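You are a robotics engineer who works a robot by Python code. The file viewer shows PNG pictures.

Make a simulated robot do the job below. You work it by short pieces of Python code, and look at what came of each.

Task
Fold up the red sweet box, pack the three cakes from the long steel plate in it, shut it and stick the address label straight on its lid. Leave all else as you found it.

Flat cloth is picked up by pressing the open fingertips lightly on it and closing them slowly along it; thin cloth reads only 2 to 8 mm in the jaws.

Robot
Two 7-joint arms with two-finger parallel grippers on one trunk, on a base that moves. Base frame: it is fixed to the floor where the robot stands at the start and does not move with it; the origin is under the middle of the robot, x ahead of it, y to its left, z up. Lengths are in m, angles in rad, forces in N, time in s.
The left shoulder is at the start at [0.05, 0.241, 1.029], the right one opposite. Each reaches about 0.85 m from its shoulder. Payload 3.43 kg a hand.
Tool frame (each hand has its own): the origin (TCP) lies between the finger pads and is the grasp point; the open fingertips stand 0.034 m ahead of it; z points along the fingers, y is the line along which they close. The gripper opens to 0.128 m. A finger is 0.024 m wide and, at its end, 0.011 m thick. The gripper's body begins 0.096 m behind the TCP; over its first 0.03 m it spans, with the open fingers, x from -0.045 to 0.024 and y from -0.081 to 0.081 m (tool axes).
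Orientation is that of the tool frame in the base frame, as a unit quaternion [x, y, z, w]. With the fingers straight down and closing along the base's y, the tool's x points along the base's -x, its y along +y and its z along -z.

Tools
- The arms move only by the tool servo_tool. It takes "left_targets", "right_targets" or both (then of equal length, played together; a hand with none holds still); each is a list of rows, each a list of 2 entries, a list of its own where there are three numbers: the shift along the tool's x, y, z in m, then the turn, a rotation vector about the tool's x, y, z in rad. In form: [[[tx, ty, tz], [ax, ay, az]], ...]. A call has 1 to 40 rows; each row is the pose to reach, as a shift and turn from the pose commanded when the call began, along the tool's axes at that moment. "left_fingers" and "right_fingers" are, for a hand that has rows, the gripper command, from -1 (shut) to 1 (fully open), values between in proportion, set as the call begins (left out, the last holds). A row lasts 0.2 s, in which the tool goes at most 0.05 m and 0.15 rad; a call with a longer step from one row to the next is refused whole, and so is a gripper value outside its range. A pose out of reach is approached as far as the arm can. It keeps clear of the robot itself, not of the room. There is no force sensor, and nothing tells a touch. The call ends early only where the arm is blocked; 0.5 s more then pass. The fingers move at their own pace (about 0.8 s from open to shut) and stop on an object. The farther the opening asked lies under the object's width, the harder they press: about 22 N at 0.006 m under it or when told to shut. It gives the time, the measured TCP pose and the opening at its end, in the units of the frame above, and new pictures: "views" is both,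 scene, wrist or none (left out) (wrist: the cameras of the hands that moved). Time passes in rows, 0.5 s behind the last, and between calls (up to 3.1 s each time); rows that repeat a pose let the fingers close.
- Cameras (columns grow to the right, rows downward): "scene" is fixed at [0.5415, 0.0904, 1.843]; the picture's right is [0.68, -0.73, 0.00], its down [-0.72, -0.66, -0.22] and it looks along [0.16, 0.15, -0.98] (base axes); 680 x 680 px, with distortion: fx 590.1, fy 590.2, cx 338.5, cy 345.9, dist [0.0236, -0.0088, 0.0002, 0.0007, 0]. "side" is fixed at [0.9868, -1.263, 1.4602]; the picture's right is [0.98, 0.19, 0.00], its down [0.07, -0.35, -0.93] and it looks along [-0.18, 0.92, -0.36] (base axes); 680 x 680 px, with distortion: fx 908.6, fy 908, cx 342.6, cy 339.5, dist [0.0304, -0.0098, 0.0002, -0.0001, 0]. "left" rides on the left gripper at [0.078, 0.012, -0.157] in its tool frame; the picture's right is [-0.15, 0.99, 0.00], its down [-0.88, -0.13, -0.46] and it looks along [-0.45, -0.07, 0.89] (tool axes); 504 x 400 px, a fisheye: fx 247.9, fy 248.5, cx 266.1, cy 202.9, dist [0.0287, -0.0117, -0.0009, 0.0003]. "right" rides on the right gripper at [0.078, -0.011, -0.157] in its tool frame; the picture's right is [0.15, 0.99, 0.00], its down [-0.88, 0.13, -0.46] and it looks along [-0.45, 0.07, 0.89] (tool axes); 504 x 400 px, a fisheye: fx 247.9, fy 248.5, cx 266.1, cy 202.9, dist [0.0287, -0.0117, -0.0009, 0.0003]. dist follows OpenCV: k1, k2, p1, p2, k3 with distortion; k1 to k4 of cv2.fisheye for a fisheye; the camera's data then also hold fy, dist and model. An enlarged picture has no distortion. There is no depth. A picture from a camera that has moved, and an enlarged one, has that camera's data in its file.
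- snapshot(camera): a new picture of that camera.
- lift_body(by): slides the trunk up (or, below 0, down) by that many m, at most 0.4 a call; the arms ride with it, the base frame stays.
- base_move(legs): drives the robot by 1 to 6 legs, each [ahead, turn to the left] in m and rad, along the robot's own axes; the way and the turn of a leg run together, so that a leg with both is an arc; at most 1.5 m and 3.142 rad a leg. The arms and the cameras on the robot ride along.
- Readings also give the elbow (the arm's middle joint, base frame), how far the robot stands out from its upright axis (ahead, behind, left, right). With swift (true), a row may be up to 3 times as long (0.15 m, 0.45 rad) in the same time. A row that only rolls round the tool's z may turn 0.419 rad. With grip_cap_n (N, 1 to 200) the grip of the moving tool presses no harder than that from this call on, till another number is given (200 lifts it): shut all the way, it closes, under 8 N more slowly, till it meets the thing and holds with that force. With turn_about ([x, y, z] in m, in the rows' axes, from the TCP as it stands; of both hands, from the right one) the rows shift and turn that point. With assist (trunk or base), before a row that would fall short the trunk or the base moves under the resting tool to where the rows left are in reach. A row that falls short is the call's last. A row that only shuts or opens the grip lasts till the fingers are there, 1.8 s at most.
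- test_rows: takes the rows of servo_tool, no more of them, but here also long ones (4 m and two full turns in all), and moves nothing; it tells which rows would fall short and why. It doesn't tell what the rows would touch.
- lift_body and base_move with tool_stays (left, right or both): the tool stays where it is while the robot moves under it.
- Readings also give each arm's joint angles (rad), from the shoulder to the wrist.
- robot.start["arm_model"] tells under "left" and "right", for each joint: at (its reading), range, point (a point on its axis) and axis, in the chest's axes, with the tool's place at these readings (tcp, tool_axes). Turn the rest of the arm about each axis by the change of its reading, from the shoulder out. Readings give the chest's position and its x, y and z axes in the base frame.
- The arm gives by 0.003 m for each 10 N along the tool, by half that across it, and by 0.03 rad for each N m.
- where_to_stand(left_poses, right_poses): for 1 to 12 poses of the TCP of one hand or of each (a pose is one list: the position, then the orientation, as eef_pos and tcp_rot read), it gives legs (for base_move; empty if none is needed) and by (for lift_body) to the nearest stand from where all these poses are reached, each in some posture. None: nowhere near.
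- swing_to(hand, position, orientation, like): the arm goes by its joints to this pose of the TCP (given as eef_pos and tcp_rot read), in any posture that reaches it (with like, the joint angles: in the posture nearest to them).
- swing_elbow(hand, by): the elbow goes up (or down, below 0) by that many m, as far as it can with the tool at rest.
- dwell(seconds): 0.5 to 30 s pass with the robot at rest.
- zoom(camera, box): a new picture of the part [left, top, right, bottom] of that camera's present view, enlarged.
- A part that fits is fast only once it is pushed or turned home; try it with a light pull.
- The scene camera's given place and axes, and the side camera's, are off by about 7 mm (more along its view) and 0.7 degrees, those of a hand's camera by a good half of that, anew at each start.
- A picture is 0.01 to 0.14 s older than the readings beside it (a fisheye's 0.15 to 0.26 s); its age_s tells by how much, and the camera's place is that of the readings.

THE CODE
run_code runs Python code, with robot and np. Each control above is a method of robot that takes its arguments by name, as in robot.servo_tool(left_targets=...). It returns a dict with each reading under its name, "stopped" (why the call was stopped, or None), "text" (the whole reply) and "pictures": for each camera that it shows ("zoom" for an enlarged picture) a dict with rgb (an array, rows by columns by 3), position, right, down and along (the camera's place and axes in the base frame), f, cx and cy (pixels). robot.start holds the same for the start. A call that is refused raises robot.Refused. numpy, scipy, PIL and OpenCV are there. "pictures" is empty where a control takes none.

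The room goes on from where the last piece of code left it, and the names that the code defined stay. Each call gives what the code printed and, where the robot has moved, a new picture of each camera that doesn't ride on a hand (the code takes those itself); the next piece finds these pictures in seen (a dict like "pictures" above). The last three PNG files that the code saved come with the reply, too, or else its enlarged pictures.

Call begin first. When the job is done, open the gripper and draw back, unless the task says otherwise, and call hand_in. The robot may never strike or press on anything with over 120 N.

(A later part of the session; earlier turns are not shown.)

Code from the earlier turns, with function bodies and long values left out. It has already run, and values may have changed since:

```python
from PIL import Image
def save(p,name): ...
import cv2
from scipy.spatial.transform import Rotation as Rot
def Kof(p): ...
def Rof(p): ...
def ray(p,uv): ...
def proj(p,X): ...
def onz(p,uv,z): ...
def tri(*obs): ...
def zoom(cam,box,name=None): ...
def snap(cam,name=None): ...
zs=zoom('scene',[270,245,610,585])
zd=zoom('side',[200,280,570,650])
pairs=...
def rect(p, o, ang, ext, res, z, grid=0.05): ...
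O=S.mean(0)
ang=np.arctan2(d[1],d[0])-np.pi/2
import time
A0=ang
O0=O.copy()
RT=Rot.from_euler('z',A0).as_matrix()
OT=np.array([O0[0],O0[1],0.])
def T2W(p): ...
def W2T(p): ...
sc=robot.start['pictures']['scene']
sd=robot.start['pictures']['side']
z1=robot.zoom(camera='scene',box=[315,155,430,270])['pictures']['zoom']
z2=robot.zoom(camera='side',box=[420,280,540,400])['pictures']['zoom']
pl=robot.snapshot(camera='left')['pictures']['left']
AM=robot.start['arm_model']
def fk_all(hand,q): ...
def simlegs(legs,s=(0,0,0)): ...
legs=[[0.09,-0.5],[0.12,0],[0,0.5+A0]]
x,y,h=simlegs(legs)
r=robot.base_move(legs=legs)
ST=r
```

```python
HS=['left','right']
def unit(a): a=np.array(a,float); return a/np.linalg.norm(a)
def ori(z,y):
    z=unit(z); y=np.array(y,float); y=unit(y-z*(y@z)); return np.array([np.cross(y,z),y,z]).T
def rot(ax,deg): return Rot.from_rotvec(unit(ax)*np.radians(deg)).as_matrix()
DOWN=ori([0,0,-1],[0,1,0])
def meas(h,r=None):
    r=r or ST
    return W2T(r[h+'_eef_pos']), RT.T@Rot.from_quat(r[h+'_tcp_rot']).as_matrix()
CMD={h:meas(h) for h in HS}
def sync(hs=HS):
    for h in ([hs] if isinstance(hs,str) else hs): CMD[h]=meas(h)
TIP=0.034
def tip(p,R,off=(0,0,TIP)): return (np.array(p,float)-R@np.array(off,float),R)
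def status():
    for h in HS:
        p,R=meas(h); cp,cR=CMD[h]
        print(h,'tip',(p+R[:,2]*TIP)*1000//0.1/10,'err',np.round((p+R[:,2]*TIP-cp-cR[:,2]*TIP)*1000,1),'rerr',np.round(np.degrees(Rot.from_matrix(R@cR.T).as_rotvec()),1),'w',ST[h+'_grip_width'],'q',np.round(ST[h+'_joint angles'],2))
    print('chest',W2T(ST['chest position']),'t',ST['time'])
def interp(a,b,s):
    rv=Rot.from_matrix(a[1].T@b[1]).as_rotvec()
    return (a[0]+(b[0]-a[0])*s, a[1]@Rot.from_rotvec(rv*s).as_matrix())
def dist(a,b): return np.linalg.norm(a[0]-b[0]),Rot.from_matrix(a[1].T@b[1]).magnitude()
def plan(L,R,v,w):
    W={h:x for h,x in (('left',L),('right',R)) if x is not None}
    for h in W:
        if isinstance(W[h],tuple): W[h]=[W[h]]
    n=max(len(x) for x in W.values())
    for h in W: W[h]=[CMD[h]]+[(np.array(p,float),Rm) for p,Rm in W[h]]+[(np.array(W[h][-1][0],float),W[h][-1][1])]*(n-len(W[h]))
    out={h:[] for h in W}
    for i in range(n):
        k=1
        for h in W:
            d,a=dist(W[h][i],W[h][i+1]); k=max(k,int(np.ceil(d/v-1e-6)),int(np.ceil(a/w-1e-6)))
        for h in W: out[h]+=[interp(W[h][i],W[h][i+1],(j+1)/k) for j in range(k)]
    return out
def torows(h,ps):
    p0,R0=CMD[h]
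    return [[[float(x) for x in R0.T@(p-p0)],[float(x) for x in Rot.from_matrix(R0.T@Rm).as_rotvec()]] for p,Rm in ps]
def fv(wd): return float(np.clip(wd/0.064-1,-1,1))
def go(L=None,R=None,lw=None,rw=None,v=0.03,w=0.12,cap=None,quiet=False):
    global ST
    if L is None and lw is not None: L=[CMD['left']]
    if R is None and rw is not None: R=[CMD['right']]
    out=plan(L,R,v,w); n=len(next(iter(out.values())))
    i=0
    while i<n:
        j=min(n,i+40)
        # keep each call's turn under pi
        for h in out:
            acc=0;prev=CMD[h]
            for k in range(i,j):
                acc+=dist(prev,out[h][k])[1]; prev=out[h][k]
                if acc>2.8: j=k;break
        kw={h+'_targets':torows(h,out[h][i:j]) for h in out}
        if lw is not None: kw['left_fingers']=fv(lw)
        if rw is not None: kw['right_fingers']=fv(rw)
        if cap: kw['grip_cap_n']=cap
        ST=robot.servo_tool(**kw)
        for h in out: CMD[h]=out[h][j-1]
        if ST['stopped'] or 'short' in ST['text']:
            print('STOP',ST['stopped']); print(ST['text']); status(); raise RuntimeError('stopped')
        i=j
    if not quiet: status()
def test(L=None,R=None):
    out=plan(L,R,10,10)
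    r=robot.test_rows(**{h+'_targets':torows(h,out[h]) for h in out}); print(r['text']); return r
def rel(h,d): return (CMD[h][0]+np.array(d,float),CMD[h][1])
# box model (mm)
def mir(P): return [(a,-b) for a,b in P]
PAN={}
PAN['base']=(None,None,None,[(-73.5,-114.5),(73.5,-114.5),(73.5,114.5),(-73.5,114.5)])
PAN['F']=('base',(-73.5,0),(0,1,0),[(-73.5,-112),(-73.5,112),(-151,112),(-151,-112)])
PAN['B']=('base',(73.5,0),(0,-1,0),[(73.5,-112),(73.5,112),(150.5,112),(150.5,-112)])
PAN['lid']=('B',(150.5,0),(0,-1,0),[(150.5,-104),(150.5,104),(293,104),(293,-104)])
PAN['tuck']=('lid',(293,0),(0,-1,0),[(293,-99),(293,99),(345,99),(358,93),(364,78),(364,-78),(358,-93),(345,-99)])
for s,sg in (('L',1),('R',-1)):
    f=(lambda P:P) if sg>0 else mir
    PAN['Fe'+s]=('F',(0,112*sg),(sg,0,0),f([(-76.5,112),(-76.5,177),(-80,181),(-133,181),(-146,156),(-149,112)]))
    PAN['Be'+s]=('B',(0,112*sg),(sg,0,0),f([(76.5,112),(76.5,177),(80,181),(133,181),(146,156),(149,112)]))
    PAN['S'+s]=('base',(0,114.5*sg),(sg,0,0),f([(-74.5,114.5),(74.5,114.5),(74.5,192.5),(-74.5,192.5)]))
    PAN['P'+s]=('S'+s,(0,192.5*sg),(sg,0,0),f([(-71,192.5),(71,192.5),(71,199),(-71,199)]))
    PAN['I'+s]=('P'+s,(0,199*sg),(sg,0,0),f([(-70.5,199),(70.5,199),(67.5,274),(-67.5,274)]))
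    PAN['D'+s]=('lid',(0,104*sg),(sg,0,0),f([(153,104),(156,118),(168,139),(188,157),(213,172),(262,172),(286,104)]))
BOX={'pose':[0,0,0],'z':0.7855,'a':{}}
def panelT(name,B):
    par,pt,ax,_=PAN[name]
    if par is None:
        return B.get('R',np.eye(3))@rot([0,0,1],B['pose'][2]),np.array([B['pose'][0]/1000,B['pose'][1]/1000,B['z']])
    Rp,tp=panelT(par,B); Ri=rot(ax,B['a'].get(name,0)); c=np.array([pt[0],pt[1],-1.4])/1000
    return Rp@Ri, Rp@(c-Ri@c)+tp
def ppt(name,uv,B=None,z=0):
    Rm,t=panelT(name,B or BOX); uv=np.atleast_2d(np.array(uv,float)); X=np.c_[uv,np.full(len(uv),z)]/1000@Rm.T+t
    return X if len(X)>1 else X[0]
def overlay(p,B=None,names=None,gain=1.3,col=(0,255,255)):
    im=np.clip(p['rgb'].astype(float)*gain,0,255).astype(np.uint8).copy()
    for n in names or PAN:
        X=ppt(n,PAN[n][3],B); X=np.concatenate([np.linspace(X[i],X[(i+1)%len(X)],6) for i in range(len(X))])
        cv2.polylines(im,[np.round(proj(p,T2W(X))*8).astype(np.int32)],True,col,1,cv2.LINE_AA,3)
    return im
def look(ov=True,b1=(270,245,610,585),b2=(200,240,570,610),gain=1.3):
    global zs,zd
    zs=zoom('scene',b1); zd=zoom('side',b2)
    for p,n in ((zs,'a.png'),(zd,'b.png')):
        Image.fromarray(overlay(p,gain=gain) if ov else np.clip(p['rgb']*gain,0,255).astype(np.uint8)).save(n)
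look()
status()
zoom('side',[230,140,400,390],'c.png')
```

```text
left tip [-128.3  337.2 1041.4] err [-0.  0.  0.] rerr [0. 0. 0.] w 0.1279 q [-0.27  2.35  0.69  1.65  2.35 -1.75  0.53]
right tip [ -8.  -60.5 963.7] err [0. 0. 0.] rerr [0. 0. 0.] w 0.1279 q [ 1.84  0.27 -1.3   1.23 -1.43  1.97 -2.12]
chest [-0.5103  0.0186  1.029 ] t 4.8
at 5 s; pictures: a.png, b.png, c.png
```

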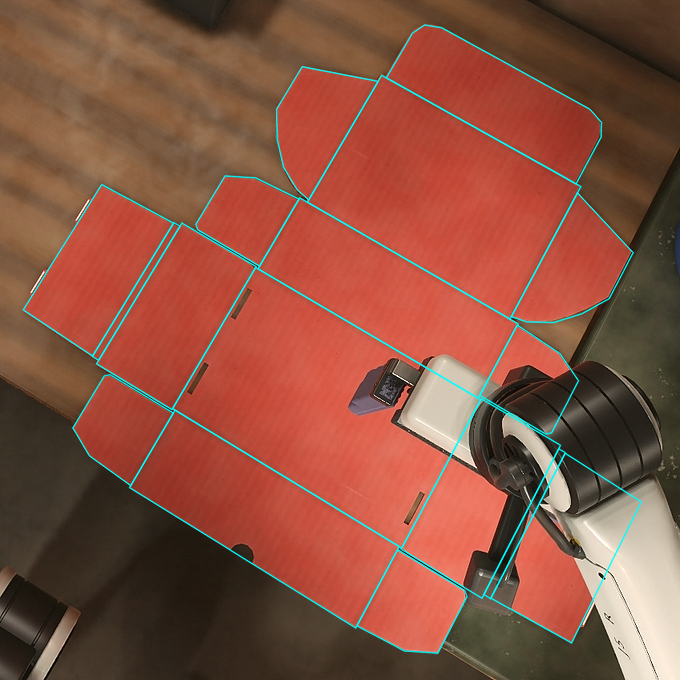

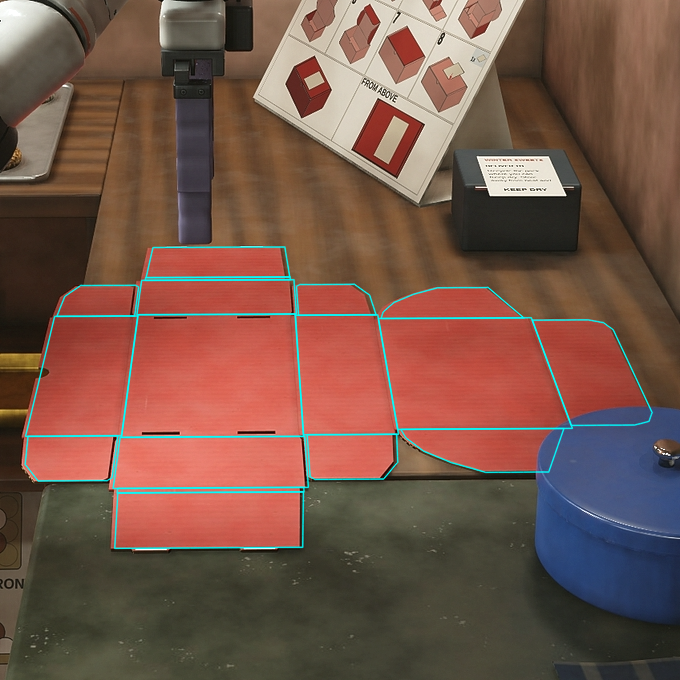

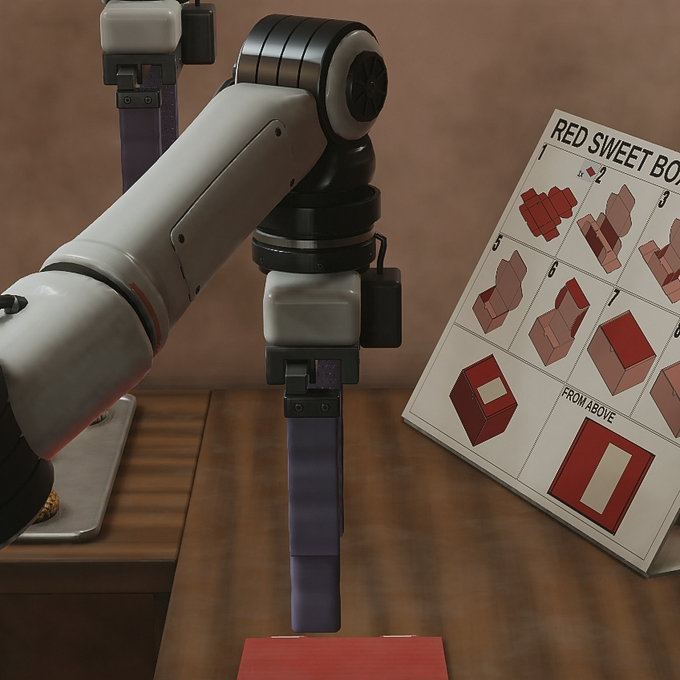

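```python
go(R=tip([0.03,-0.04,0.82],DOWN),rw=0)
for z in [0.80,0.795,0.792,0.789,0.786,0.784,0.782]:
    go(R=tip([0.03,-0.04,z],DOWN),v=0.01,quiet=True)
    p,Rm=meas('right'); zt=(p+Rm[:,2]*TIP); print(z,zt,ST['right_grip_width'])
    if zt[2]-z>0.0035: break
status()
```

```text
left tip [-128.4  337.2 1041.5] err [-0.1  0.   0.1] rerr [-0.  -0.1 -0. ] w 0.1279 q [-0.27  2.35  0.69  1.65  2.35 -1.75  0.53]
right tip [ 28.8 -40.6 821.6] err [-1.1 -0.5  1.6] rerr [ 0.1 -0.   0.2] w 0.0 q [ 1.68  0.24 -1.54  1.2  -1.49  1.66 -2.17]
chest [-0.5104  0.0184  1.0286] t 6.5
0.8 [ 0.0282 -0.04    0.8022] 0.0
0.795 [ 0.0295 -0.04    0.7965] 0.0
0.792 [ 0.0292 -0.0401  0.7931] 0.0
0.789 [ 0.0286 -0.0409  0.7913] 0.0
0.786 [ 0.0288 -0.0396  0.7871] 0.0
0.784 [ 0.0298 -0.0395  0.7849] 0.0
0.782 [ 0.0292 -0.0393  0.7834] 0.0
left tip [-128.4  337.2 1041.4] err [-0.1  0.   0. ] rerr [0. 0. 0.] w 0.1279 q [-0.27  2.35  0.69  1.65  2.35 -1.75  0.53]
right tip [ 29.1 -39.4 783.4] err [-0.8  0.7  1.4] rerr [ 0.1 -0.1  0.2] w 0.0 q [ 1.62  0.25 -1.57  1.23 -1.53  1.6  -2.16]
chest [-0.5103  0.0185  1.0286] t 10.6
at 11 s; pictures: scene, side
```

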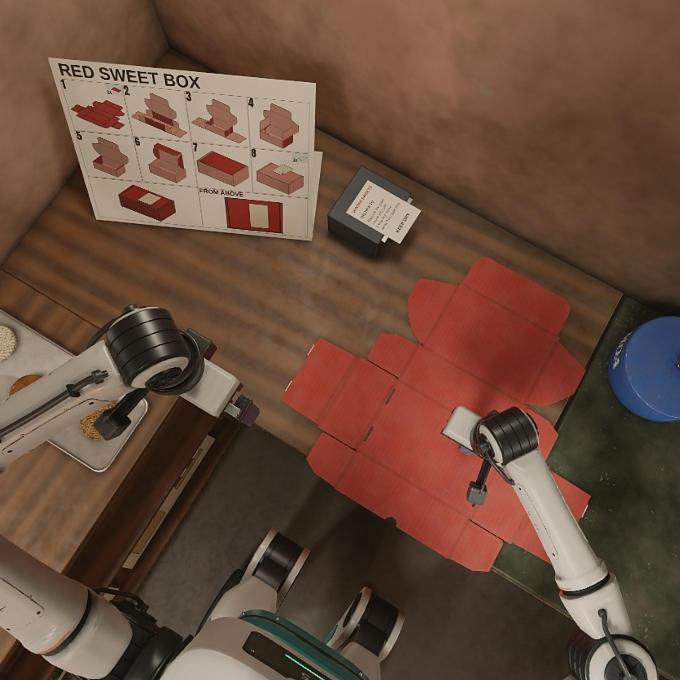

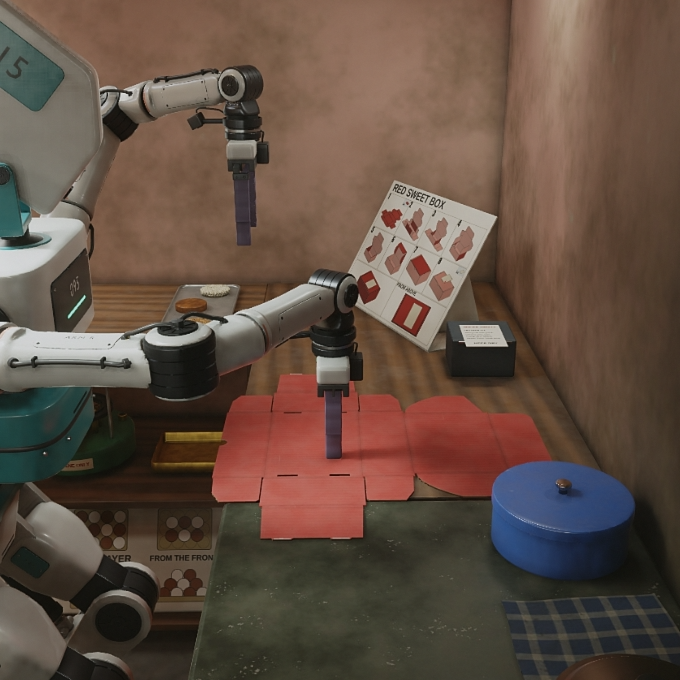

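```python
for z in np.arange(0.780,0.762,-0.002):
    go(R=tip([0.03,-0.04,z],DOWN),v=0.01,quiet=True)
    p,Rm=meas('right'); zt=(p+Rm[:,2]*TIP); print(round(z,4),zt,ST['right_grip_width'])
    if zt[2]-z>0.0045: break
status()
zd=zoom('side',[275,370,395,490],'a.png')
print(proj(zd,T2W(zt)))
```

```text
0.78 [ 0.0292 -0.0394  0.7834] 0.0
0.778 [ 0.0292 -0.0394  0.7834] 0.0
left tip [-129.1  337.1 1041.4] err [-0.8 -0.1  0. ] rerr [-0.  -0.1 -0. ] w 0.1279 q [-0.27  2.35  0.69  1.65  2.35 -1.75  0.53]
right tip [ 29.1 -39.5 783.4] err [-0.8  0.6  5.4] rerr [ 0.1 -0.1  0.2] w 0.0 q [ 1.62  0.25 -1.57  1.23 -1.53  1.6  -2.17]
chest [-0.5108  0.0185  1.0287] t 11.4
[339.0724 476.9041]
at 11 s; pictures: scene, side, a.png
```

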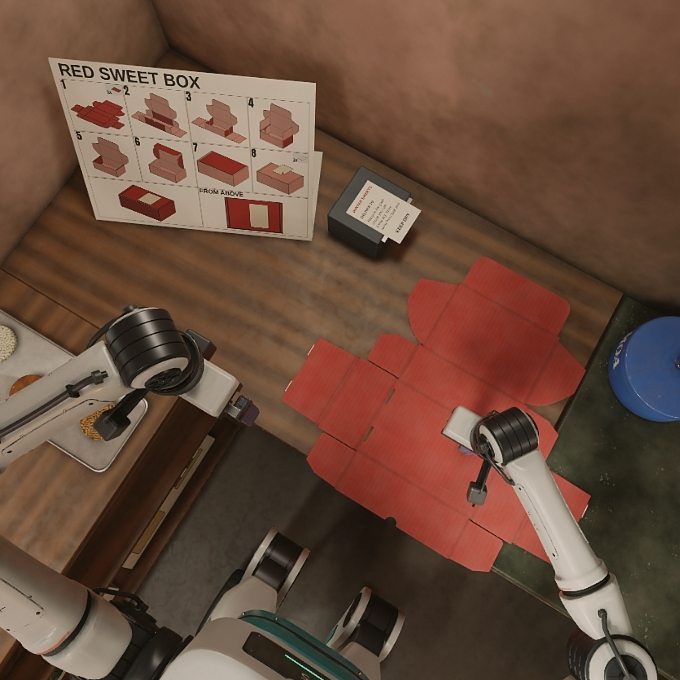

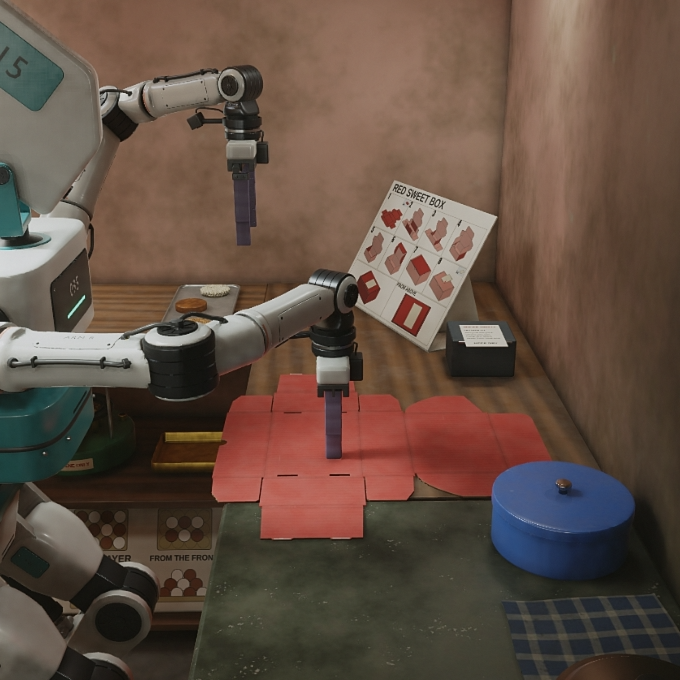

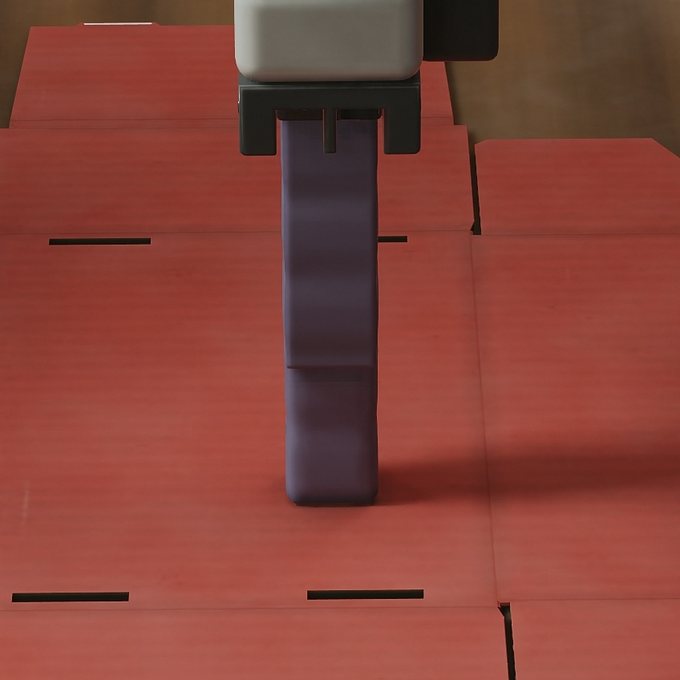

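```python
BOX['z']=0.7834; ZB=0.7834
LIM=np.array(AM['left']['range'])
_Z={h:fk_all(h,np.zeros(7)) for h in HS}
def rodr(a,t):
    K=np.array([[0,-a[2],a[1]],[a[2],0,-a[0]],[-a[1],a[0],0]]); return np.eye(3)+np.sin(t)*K+(1-np.cos(t))*K@K
def fk(h,q):
    p0,R0,P0,A0_=_Z[h]; R=np.eye(3);t=np.zeros(3);P=np.zeros((7,3));Ax=np.zeros((7,3))
    for i in range(7):
        P[i]=R@P0[i]+t;Ax[i]=R@A0_[i]; Ri=rodr(A0_[i],q[i]); t=R@(P0[i]-Ri@P0[i])+t; R=R@Ri
    return R@p0+t,R@R0,P,Ax
def chest(): return W2T(ST['chest position']), RT.T@np.array(ST['chest axes']).T
def ik(h,pose,q,ch=None,it=60,center=0.0):
    cp,cR=ch or chest(); p=cR.T@(pose[0]-cp);R=cR.T@pose[1]; q=np.array(q,float)
    mid=LIM.mean(1);half=(LIM[:,1]-LIM[:,0])/2
    for k in range(it):
        fp,fR,P,Ax=fk(h,q); e=np.r_[p-fp,0.3*Rot.from_matrix(R@fR.T).as_rotvec()]
        if np.linalg.norm(e)<3e-4 and (center==0 or k>it*0.6): return q,True
        J=np.r_[np.cross(Ax,fp-P).T,0.3*Ax.T]; Ji=J.T@np.linalg.inv(J@J.T+1e-4*np.eye(6))
        dq=Ji@e
        if center and k<it*0.6: dq+=(np.eye(7)-Ji@J)@(-center*((q-mid)/half)**5)
        n=np.abs(dq).max(); 
        if n>0.4: dq*=0.4/n
        q=np.clip(q+dq,LIM[:,0]+0.02,LIM[:,1]-0.02)
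    return q,False
def marg(q): return np.minimum(q-LIM[:,0],LIM[:,1]-q).min()
def elb(h,q,ch=None):
    cp,cR=ch or chest(); return cp+cR@fk(h,q)[2][3]
rng=np.random.default_rng(0)
def sols(h,pose,ch=None,n=24,show=True):
    out=[]
    for i in range(n):
        q,ok=ik(h,pose,LIM[:,0]+rng.random(7)*(LIM[:,1]-LIM[:,0]),ch,it=80,center=0.5)
        if ok and all(np.abs(q-o).max()>0.5 for o in out): out.append(q)
    out.sort(key=lambda q:-marg(q))
    if show:
        for q in out: print(np.round(q,2),'marg %.2f'%marg(q),'elbow',np.round(elb(h,q,ch),2))
    return out
def track(h,poses,q,ch=None,show=True):
    prev=None;worst=9;qs=[]
    for ps in poses:
        if prev is None: seq=[ps]
        else:
            d,a=dist(prev,ps);k=int(max(1,np.ceil(d/0.03),np.ceil(a/0.15))); seq=[interp(prev,ps,(j+1)/k) for j in range(k)]
        for s in seq:
            q,ok=ik(h,s,q,ch,it=15,center=0.1)
            if not ok: q,ok=ik(h,s,q,ch,it=40)
            worst=min(worst,marg(q) if ok else -1)
        prev=ps;qs.append(q)
        if show: print(np.round(q,2),ok,'marg %.2f'%marg(q),'elbow',np.round(elb(h,q,ch),2))
    return worst,qs
def dirv(az,el): az,el=np.radians([az,el]); return np.array([np.cos(el)*np.cos(az),np.cos(el)*np.sin(az),-np.sin(el)])
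def hand(az,el,roll=0):
    a=np.radians(az); return ori(dirv(az,el),[-np.sin(a),np.cos(a),0])@rot([0,0,1],roll)
for roll in (0,90,180,-90):
    print(roll); sols('left',tip([-0.14,0.05,0.765],hand(-40,35,roll)))
```

```text
0
90
180
-90
at 11 s; pictures: none, as the robot has not moved
```

```python
cp,cR=chest(); ch=(cp+[0,0,0.15],cR)
t=time.time()
for roll in (0,90,180,-90):
    print(roll); sols('left',tip([-0.14,0.05,0.765],hand(-40,35,roll)),ch)
print(time.time()-t)
```

```text
0
[-0.34  0.45 -0.57  2.22  0.16 -0.72  0.02] marg 0.29 elbow [-0.54  0.39  0.91]
[ 0.03  0.76 -1.01  2.22 -0.15 -0.72  0.69] marg 0.29 elbow [-0.44  0.46  0.94]
[ 0.78  0.83 -1.85  2.22  2.73  0.88 -1.72] marg 0.13 elbow [-0.31  0.48  1.02]
90
[-0.21  0.6  -0.74  2.22  0.02 -0.71 -1.26] marg 0.29 elbow [-0.5   0.42  0.92]
[ 0.35  0.85 -1.37  2.22 -0.29 -0.78 -0.53] marg 0.29 elbow [-0.38  0.48  0.97]
[-0.54 -0.   -0.25  2.22 -2.73  0.87  0.9 ] marg 0.13 elbow [-0.6   0.25  0.9 ]
180
[-0.56 -0.09 -0.2   2.22  0.43 -0.91  2.36] marg 0.29 elbow [-0.61  0.23  0.91]
[ 0.53  0.86 -1.57  2.22 -0.35 -0.82 -1.94] marg 0.29 elbow [-0.35  0.48  0.99]
[-0.54 -0.   -0.25  2.22 -2.73  0.87 -0.67] marg 0.13 elbow [-0.6   0.25  0.9 ]
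[ 0.7   0.85 -1.76  2.22  2.75  0.86  1.35] marg 0.12 elbow [-0.32  0.48  1.01]
-90
[-0.31  0.49 -0.6   2.22  0.13 -0.72  1.65] marg 0.29 elbow [-0.53  0.39  0.91]
[ 1.27  0.6  -2.41  2.22 -0.48 -1.08 -2.81] marg 0.16 elbow [-0.22  0.42  1.09]
[ 0.72  0.84 -1.78  2.22  2.74  0.86 -0.2 ] marg 0.12 elbow [-0.32  0.48  1.01]
[-0.49  0.16 -0.35  2.22 -2.8   0.81 -2.02] marg 0.06 elbow [-0.59  0.3   0.9 ]
6.0314600467681885
at 11 s; pictures: none, as the robot has not moved
```

```python
go(R=tip([0.03,-0.04,0.86],DOWN))
ST=robot.lift_body(by=0.15); sync(); status()
def wpose(ps): return [float(x) for x in T2W(ps[0])],[float(x) for x in Rot.from_matrix(RT@ps[1]).as_quat()]
def swing(h,ps,like=None):
    global ST
    p,q=wpose(ps); kw={} if like is None else {'like':[float(x) for x in like]}
    ST=robot.swing_to(hand=h,position=p,orientation=q,**kw)
    if ST['stopped']: print(ST['text']); sync(h); raise RuntimeError('swing stopped')
    CMD[h]=(np.array(ps[0],float),ps[1]); status()
pl_=tip([-0.12,0.22,0.95],hand(-30,70,0)); pr_=tip([-0.05,-0.18,0.95],hand(30,70,0))
sl=sols('left',pl_); sr=sols('right',pr_)
```

```text
left tip [-128.6  337.1 1041.1] err [-0.3 -0.1 -0.3] rerr [0. 0. 0.] w 0.1279 q [-0.27  2.35  0.69  1.65  2.35 -1.75  0.53]
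right tip [ 29.4 -38.6 861.7] err [-0.6  1.4  1.7] rerr [ 0.1 -0.1  0.2] w 0.0 q [ 1.74  0.22 -1.5   1.17 -1.46  1.73 -2.18]
chest [-0.5103  0.0185  1.0285] t 12.4
left tip [-127.9  338.3 1190.4] err [-0.  0.  0.] rerr [0. 0. 0.] w 0.1279 q [-0.27  2.35  0.69  1.65  2.35 -1.75  0.54]
right tip [  29.8  -39.5 1011.8] err [ 0. -0.  0.] rerr [0. 0. 0.] w 0.0 q [ 1.75  0.22 -1.52  1.16 -1.45  1.72 -2.19]
chest [-0.5107  0.0191  1.179 ] t 14.8
[-0.61  2.21  0.58  2.38 -1.54  0.84 -2.41] marg 0.13 elbow [-0.34  0.5   1.33]
[-0.62  2.2   0.6   2.39  1.6  -0.85  0.74] marg 0.13 elbow [-0.34  0.5   1.33]
[ 1.62  1.18 -1.52  2.39 -1.71  1.35 -2.44] marg 0.13 elbow [-0.32  0.54  1.19]
[ 1.5   1.17 -1.39  2.39  1.41 -1.4   0.7 ] marg 0.13 elbow [-0.32  0.54  1.17]
[ 1.49  1.05 -1.39  2.13  1.41 -1.39  0.57] marg 0.38 elbow [-0.29 -0.48  1.17]
[ 1.65  1.05 -1.58  2.13 -1.69  1.31 -2.56] marg 0.38 elbow [-0.29 -0.48  1.19]
[-0.76  2.3   0.68  2.13  1.71 -0.83  0.57] marg 0.26 elbow [-0.3  -0.44  1.32]
at 15 s; pictures: scene, side
```

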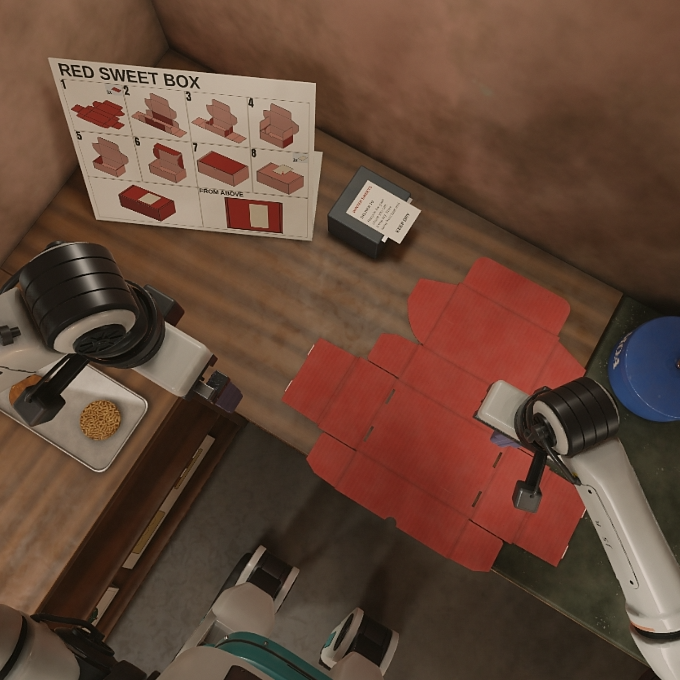

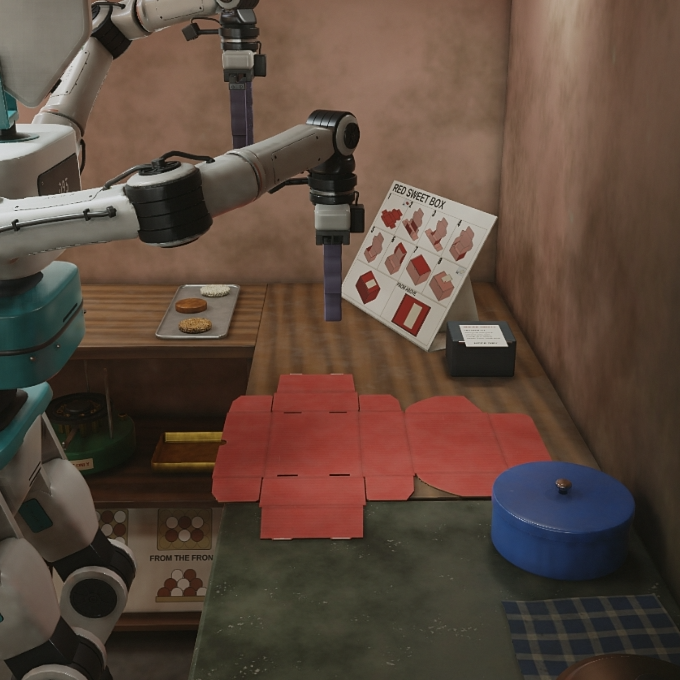

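```python
QN=[1.4,0.95,-1.3,2.0,1.3,-1.4,0.6]
try: swing('left',tip([-0.05,0.22,0.98],hand(-30,70,0)),QN)
except robot.Refused as e: print('ref',e)
try: swing('right',tip([-0.05,-0.18,0.98],hand(30,70,0)),QN)
except robot.Refused as e: print('ref',e)
```

```text
left tip [-49.4 220.  979.7] err [ 0.6  0.1 -0.3] rerr [ 0.1  0.1 -0.1] w 0.1279 q [ 1.39  1.01 -1.18  2.11  1.43 -1.52  0.55]
right tip [  30.2  -39.9 1011.6] err [ 0.3 -0.4 -0.2] rerr [0. 0. 0.] w 0.0 q [ 1.74  0.23 -1.52  1.17 -1.45  1.71 -2.19]
chest [-0.5105  0.0187  1.1839] t 18.7
left tip [-48.8 220.2 979.6] err [ 1.2  0.3 -0.4] rerr [0.1 0.  0. ] w 0.1279 q [ 1.38  1.01 -1.19  2.11  1.42 -1.51  0.54]
right tip [ -50.4 -179.8  979.5] err [-0.4  0.3 -0.4] rerr [ 0.2 -0.2 -0.1] w 0.0 q [ 1.36  1.02 -1.17  2.12  1.41 -1.52  0.55]
chest [-0.5114  0.0196  1.1887] t 23.4
at 23 s; pictures: scene, side
```

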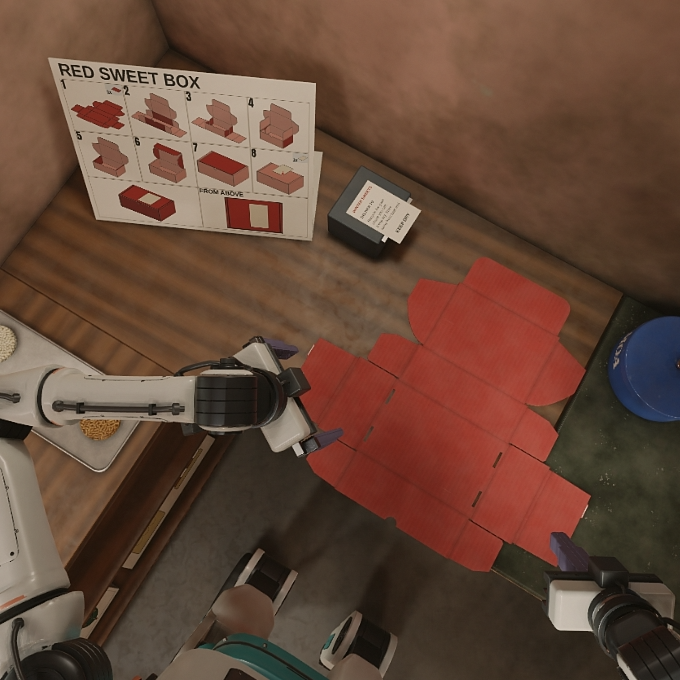

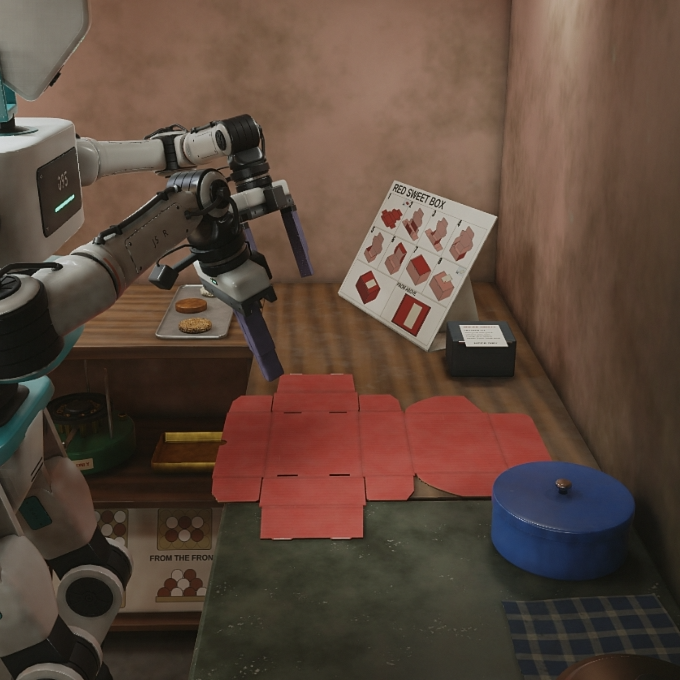

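```python
def boxedges(lo,hi):
    import itertools
    V=np.array(list(itertools.product(*zip(lo,hi)))); E=[(i,j) for i in range(8) for j in range(i+1,8) if bin(i^j).count('1')==1]
    return V,E
def drawhand(im,p,pose,w,col=(255,255,0),full=False):
    bs=[((-.012,w/2,0.0),(.012,w/2+.011,.034)),((-.012,-w/2-.011,0.0),(.012,-w/2,.034))]
    if full: bs+=[((-.012,w/2,-0.096),(.012,w/2+.02,0.0)),((-.012,-w/2-.02,-.096),(.012,-w/2,0.0)),((-.045,-.081,-.16),(.024,.081,-.096)),((0.063,-.03,-.19),(.1,.03,-.15))]
    for lo,hi in bs:
        V,E=boxedges(lo,hi); U=proj(p,T2W(pose[0]+V@pose[1].T))
        for i,j in E: cv2.line(im,tuple(np.round(U[i]*8).astype(int)),tuple(np.round(U[j]*8).astype(int)),col,1,cv2.LINE_AA,3)
    return im
def zat(cam,X,half):
    c=proj(sc if cam=='scene' else sd,T2W(X)); c=np.clip(c,half,680-half)
    return zoom(cam,[c[0]-half,c[1]-half,c[0]+half,c[1]+half])
def br(p,g=1.4): return np.clip(p['rgb'].astype(float)*g,0,255).astype(np.uint8).copy()
go(L=tip([-0.02,0.045,0.80],hand(-70,50)),R=tip([-0.02,-0.045,0.80],hand(70,50)),lw=0,rw=0)
for cam,n in (('scene','a.png'),('side','b.png')):
    p=zat(cam,[-0.02,0,0.81],58); im=br(p)
    for h in HS: drawhand(im,p,meas(h),ST[h+'_grip_width'])
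    Image.fromarray(im).save(n)
```

```text
left tip [-21.8  43.9 798.6] err [-1.7 -1.1 -1.4] rerr [-0.2  0.1  0.1] w 0.0001 q [ 0.97  0.71 -1.37  1.73  1.31 -0.76 -0.32]
right tip [-19.4 -45.3 800.7] err [ 0.6 -0.3  0.7] rerr [-0.1  0.2  0. ] w 0.0 q [ 0.94  0.81 -1.33  1.74  1.4  -0.77 -0.44]
chest [-0.5108  0.0201  1.1886] t 25.7
at 26 s; pictures: scene, side, a.png, b.png
```

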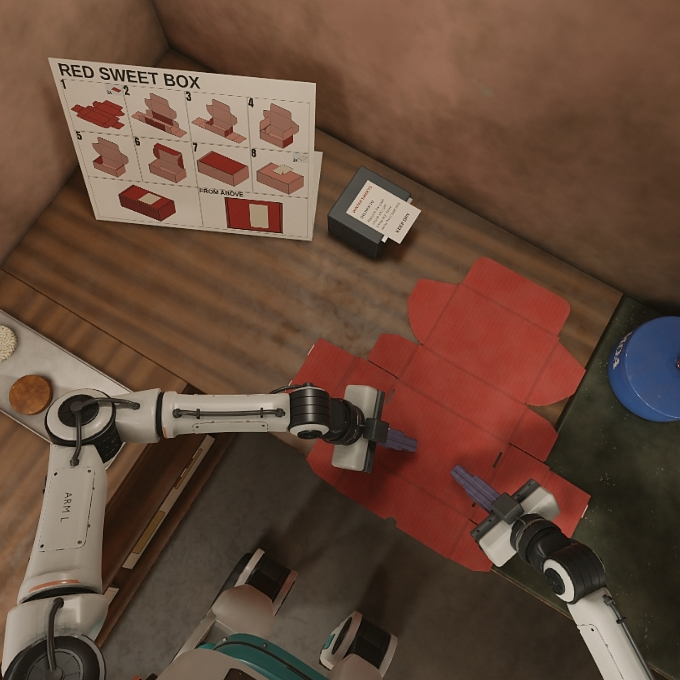

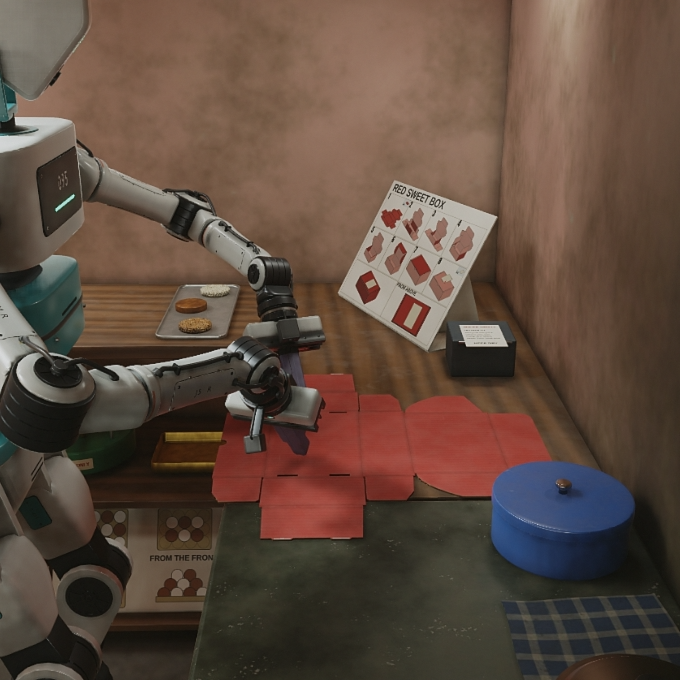

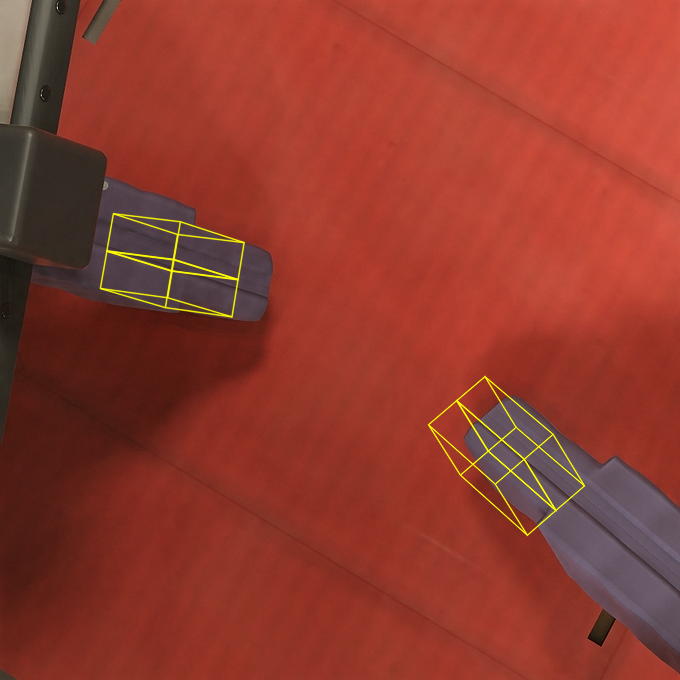

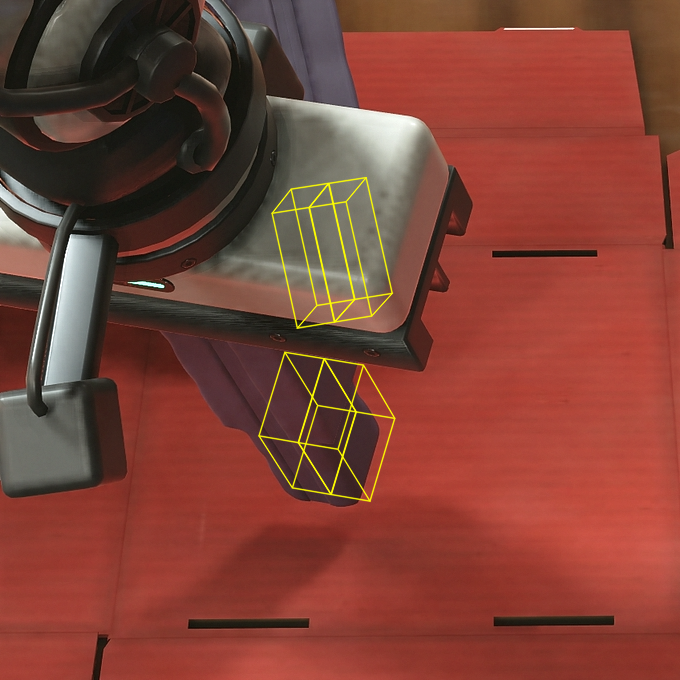

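```python
CAL=[]
def collect(hs=HS):
    for h in hs:
        ps=meas(h)
        for cam in ('scene','side'):
            off=np.array([-0.012,0,0.034]) if (cam=='scene' or h=='left') else np.array([0.012,0,0.034])
            X=ps[0]+ps[1]@off
            c=proj(sc if cam=='scene' else sd,T2W(X))
            if c.min()<10 or c.max()>670: continue
            p=zat(cam,X,57); CAL.append(dict(h=h,cam=cam,X=X,p=p,ps=ps))
sets=[(([0.0,0.12,0.805],-80,50),([0.0,-0.15,0.805],25,50)),
      (([0.22,0.10,0.81],-40,45),([0.2,-0.1,0.81],25,45)),
      (([-0.1,0.2,0.90],-80,50),([0.05,-0.05,0.92],30,50)),
      (([0.15,0.1,0.95],-50,45),([-0.1,-0.12,0.81],40,55))]
for (a,az,el),(b,bz,bl) in sets:
    go(L=tip(a,hand(az,el)),R=tip(b,hand(bz,bl)),v=0.04,quiet=True); collect()
def montage(items,name,half=60,scale=2,cols=4):
    T=[]
    for i,c in items:
        u=proj(c['p'],T2W(c['X'])); im=br(c['p'],1.8); x0,y0=int(u[0]+(25 if c['cam']=='scene' else 0))-half,int(u[1]+(15 if c['cam']=='scene' else 0))-half; c['o']=(x0,y0)
        im=cv2.copyMakeBorder(im,200,200,200,200,cv2.BORDER_CONSTANT)[y0+200:y0+200+2*half,x0+200:x0+200+2*half]
        im=cv2.resize(im,None,fx=scale,fy=scale,interpolation=cv2.INTER_CUBIC); cv2.putText(im,str(i),(3,14),0,0.5,(255,255,0),1); T.append(im)
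    while len(T)%cols: T.append(T[0]*0)
    Image.fromarray(np.vstack([np.hstack(T[i:i+cols]) for i in range(0,len(T),cols)])).save(name)
montage([(i,c) for i,c in enumerate(CAL) if c['cam']=='scene'],'a.png')
montage([(i,c) for i,c in enumerate(CAL) if c['cam']=='side'],'b.png')
```

```text
at 33 s; pictures: scene, side, a.png, b.png
```

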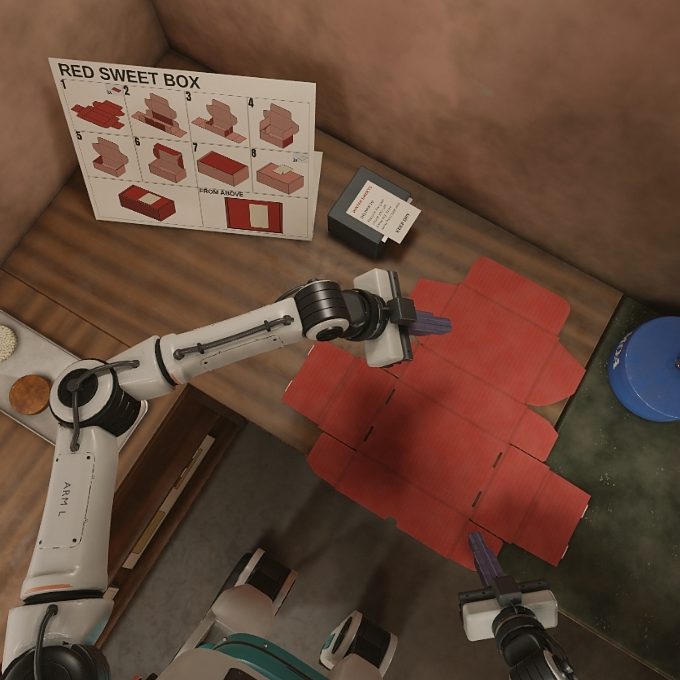

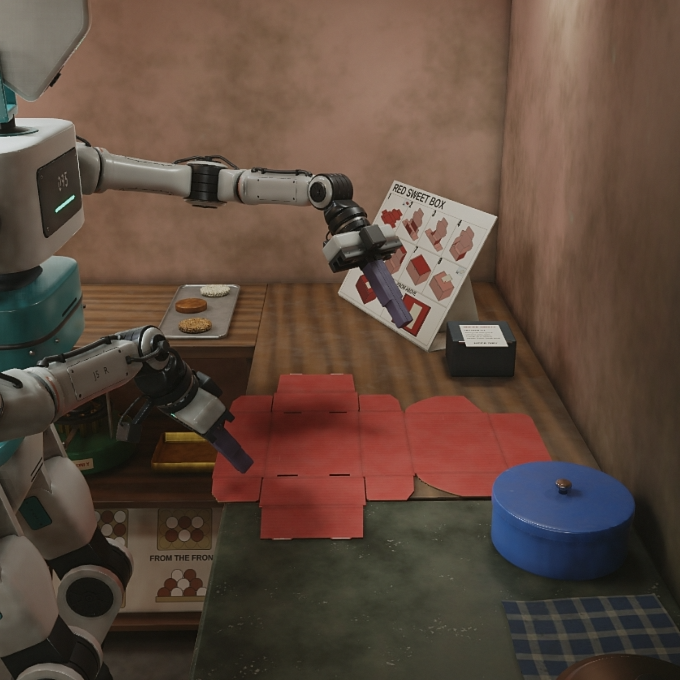

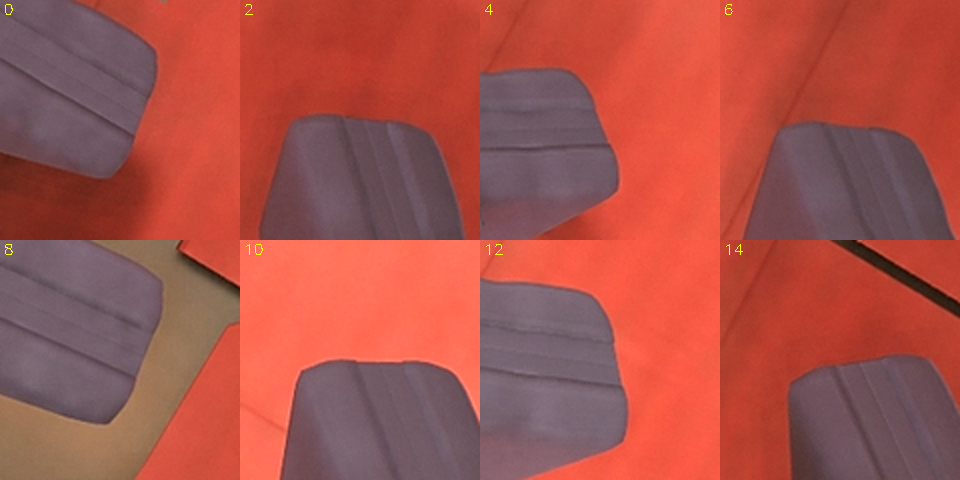

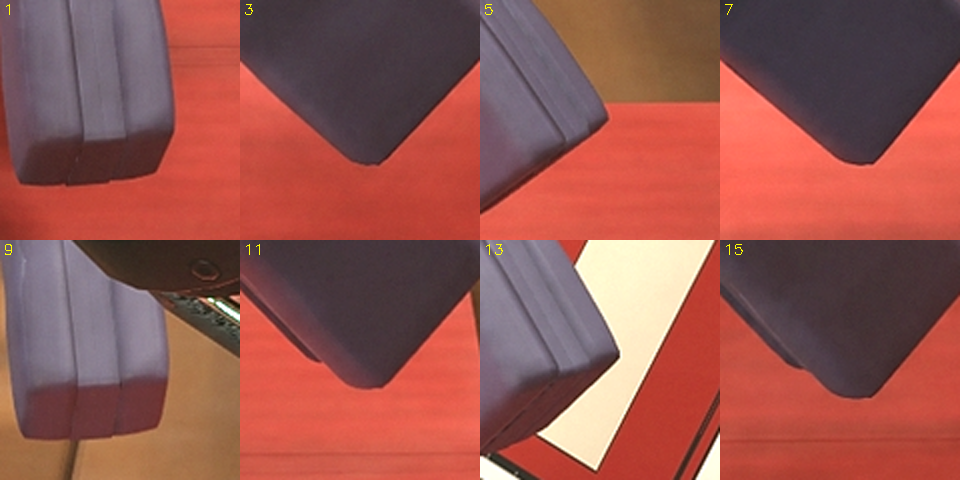

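```python
from scipy.optimize import least_squares
picks={0:(142,117),2:(127,120),4:(124,127),6:(128,126),8:(146,114),10:(141,122),12:(137,125),14:(140,122),1:(104,138),5:(102,138),9:(97,145),13:(94,135)}
def corr(p,d):
    Rc=Rot.from_rotvec(d[3:]).as_matrix(); q=dict(p); q['position']=p['position']+d[:3]
    for k in ('right','down','along'): q[k]=Rc@p[k]
    return q
zs0=robot.zoom(camera='scene',box=[270,245,610,585])['pictures']['zoom']; zd0=robot.zoom(camera='side',box=[200,280,570,650])['pictures']['zoom']
labp=[((311,149),(453,253)),((183,340),(222,253)),((500,523),(262,376)),((627,328),(498,375))]
def res(x):
    D={'scene':x[:6],'side':x[6:]}; r=[]
    for i,uv in picks.items():
        c=CAL[i]; u=np.array(c['o'])+(np.array(uv)+0.5)/2-0.5
        r+=list((proj(corr(c['p'],D[c['cam']]),T2W(c['X']))-u)/3.0)
    for k,(a,b) in pairs.items():
        X=onz(corr(zs0,D['scene']),a,ZB); r+=list((proj(corr(zd0,D['side']),X)-b)/1.2)
    for a,b in labp:
        X,e=tri((corr(z1,D['scene']),a),(corr(z2,D['side']),b)); r+=list((proj(corr(z2,D['side']),X)-b)/2)
    r+=list(x/np.array([.006]*3+[.01]*3+[.006]*3+[.01]*3)); return np.array(r)
f=least_squares(res,np.zeros(12),x_scale=0.005); print(f.x, np.round(f.fun,1))
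DC={'scene':f.x[:6],'side':f.x[6:]}
def zoom(cam,box,name=None):
    p=robot.zoom(camera=cam,box=[int(b) for b in box])['pictures']['zoom']
    if cam in DC: p=corr(p,DC[cam])
    if name: save(p,name)
    return p
sc=corr(robot.start['pictures']['scene'],DC['scene']); sd=corr(robot.start['pictures']['side'],DC['side'])
S=W2T(onz(corr(zs0,DC['scene']),[(242,303),(198,378),(456,430),(414,508)],ZB)); print(S,S.mean(0)); d=(S[0]+S[1]-S[2]-S[3]); print(np.degrees(np.arctan2(d[1],d[0]))-90, np.linalg.norm(d)/2)
for a,b in labp: print(W2T(tri((corr(z1,DC['scene']),a),(corr(z2,DC['side']),b))[0]))
```

```text
[-0.0076  0.0038  0.0053  0.0056 -0.0035  0.0012  0.0011  0.0027 -0.0023  0.002   0.0023 -0.0019] [-0.9  0.7  1.  -0.1  1.   0.3  0.  -0.2  0.   0.4 -0.7 -0.5  0.1  0.3 -0.8 -0.9 -0.8  0.5  0.1 -0.3 -0.1 -0.6  0.8  0.2 -0.8  0.2  0.6  0.1  1.4  0.8 -2.1
 -0.4  0.1  0.3  0.1  0.   0.2 -0.1  0.2 -0.4  0.2 -0.5 -1.6  0.9  0.3  0.1  0.8 -0.1  0.7 -0.1 -1.3  0.6  0.9  0.6 -0.3  0.1  0.2  0.4 -0.4  0.2  0.2 -0.2]
[[ 0.0386  0.1189  0.7834]
 [-0.0401  0.1188  0.7834]
 [ 0.0384 -0.0994  0.7834]
 [-0.0397 -0.0992  0.7834]] [-0.0007  0.0098  0.7834]
0.03248611712714933 0.21815783150881052
[0.3535 0.3557 0.8551]
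[0.2755 0.3564 0.8559]
[0.2737 0.243  0.855 ]
[0.3496 0.2414 0.8555]
at 33 s; pictures: 071_zoom.png, 072_zoom.png
```

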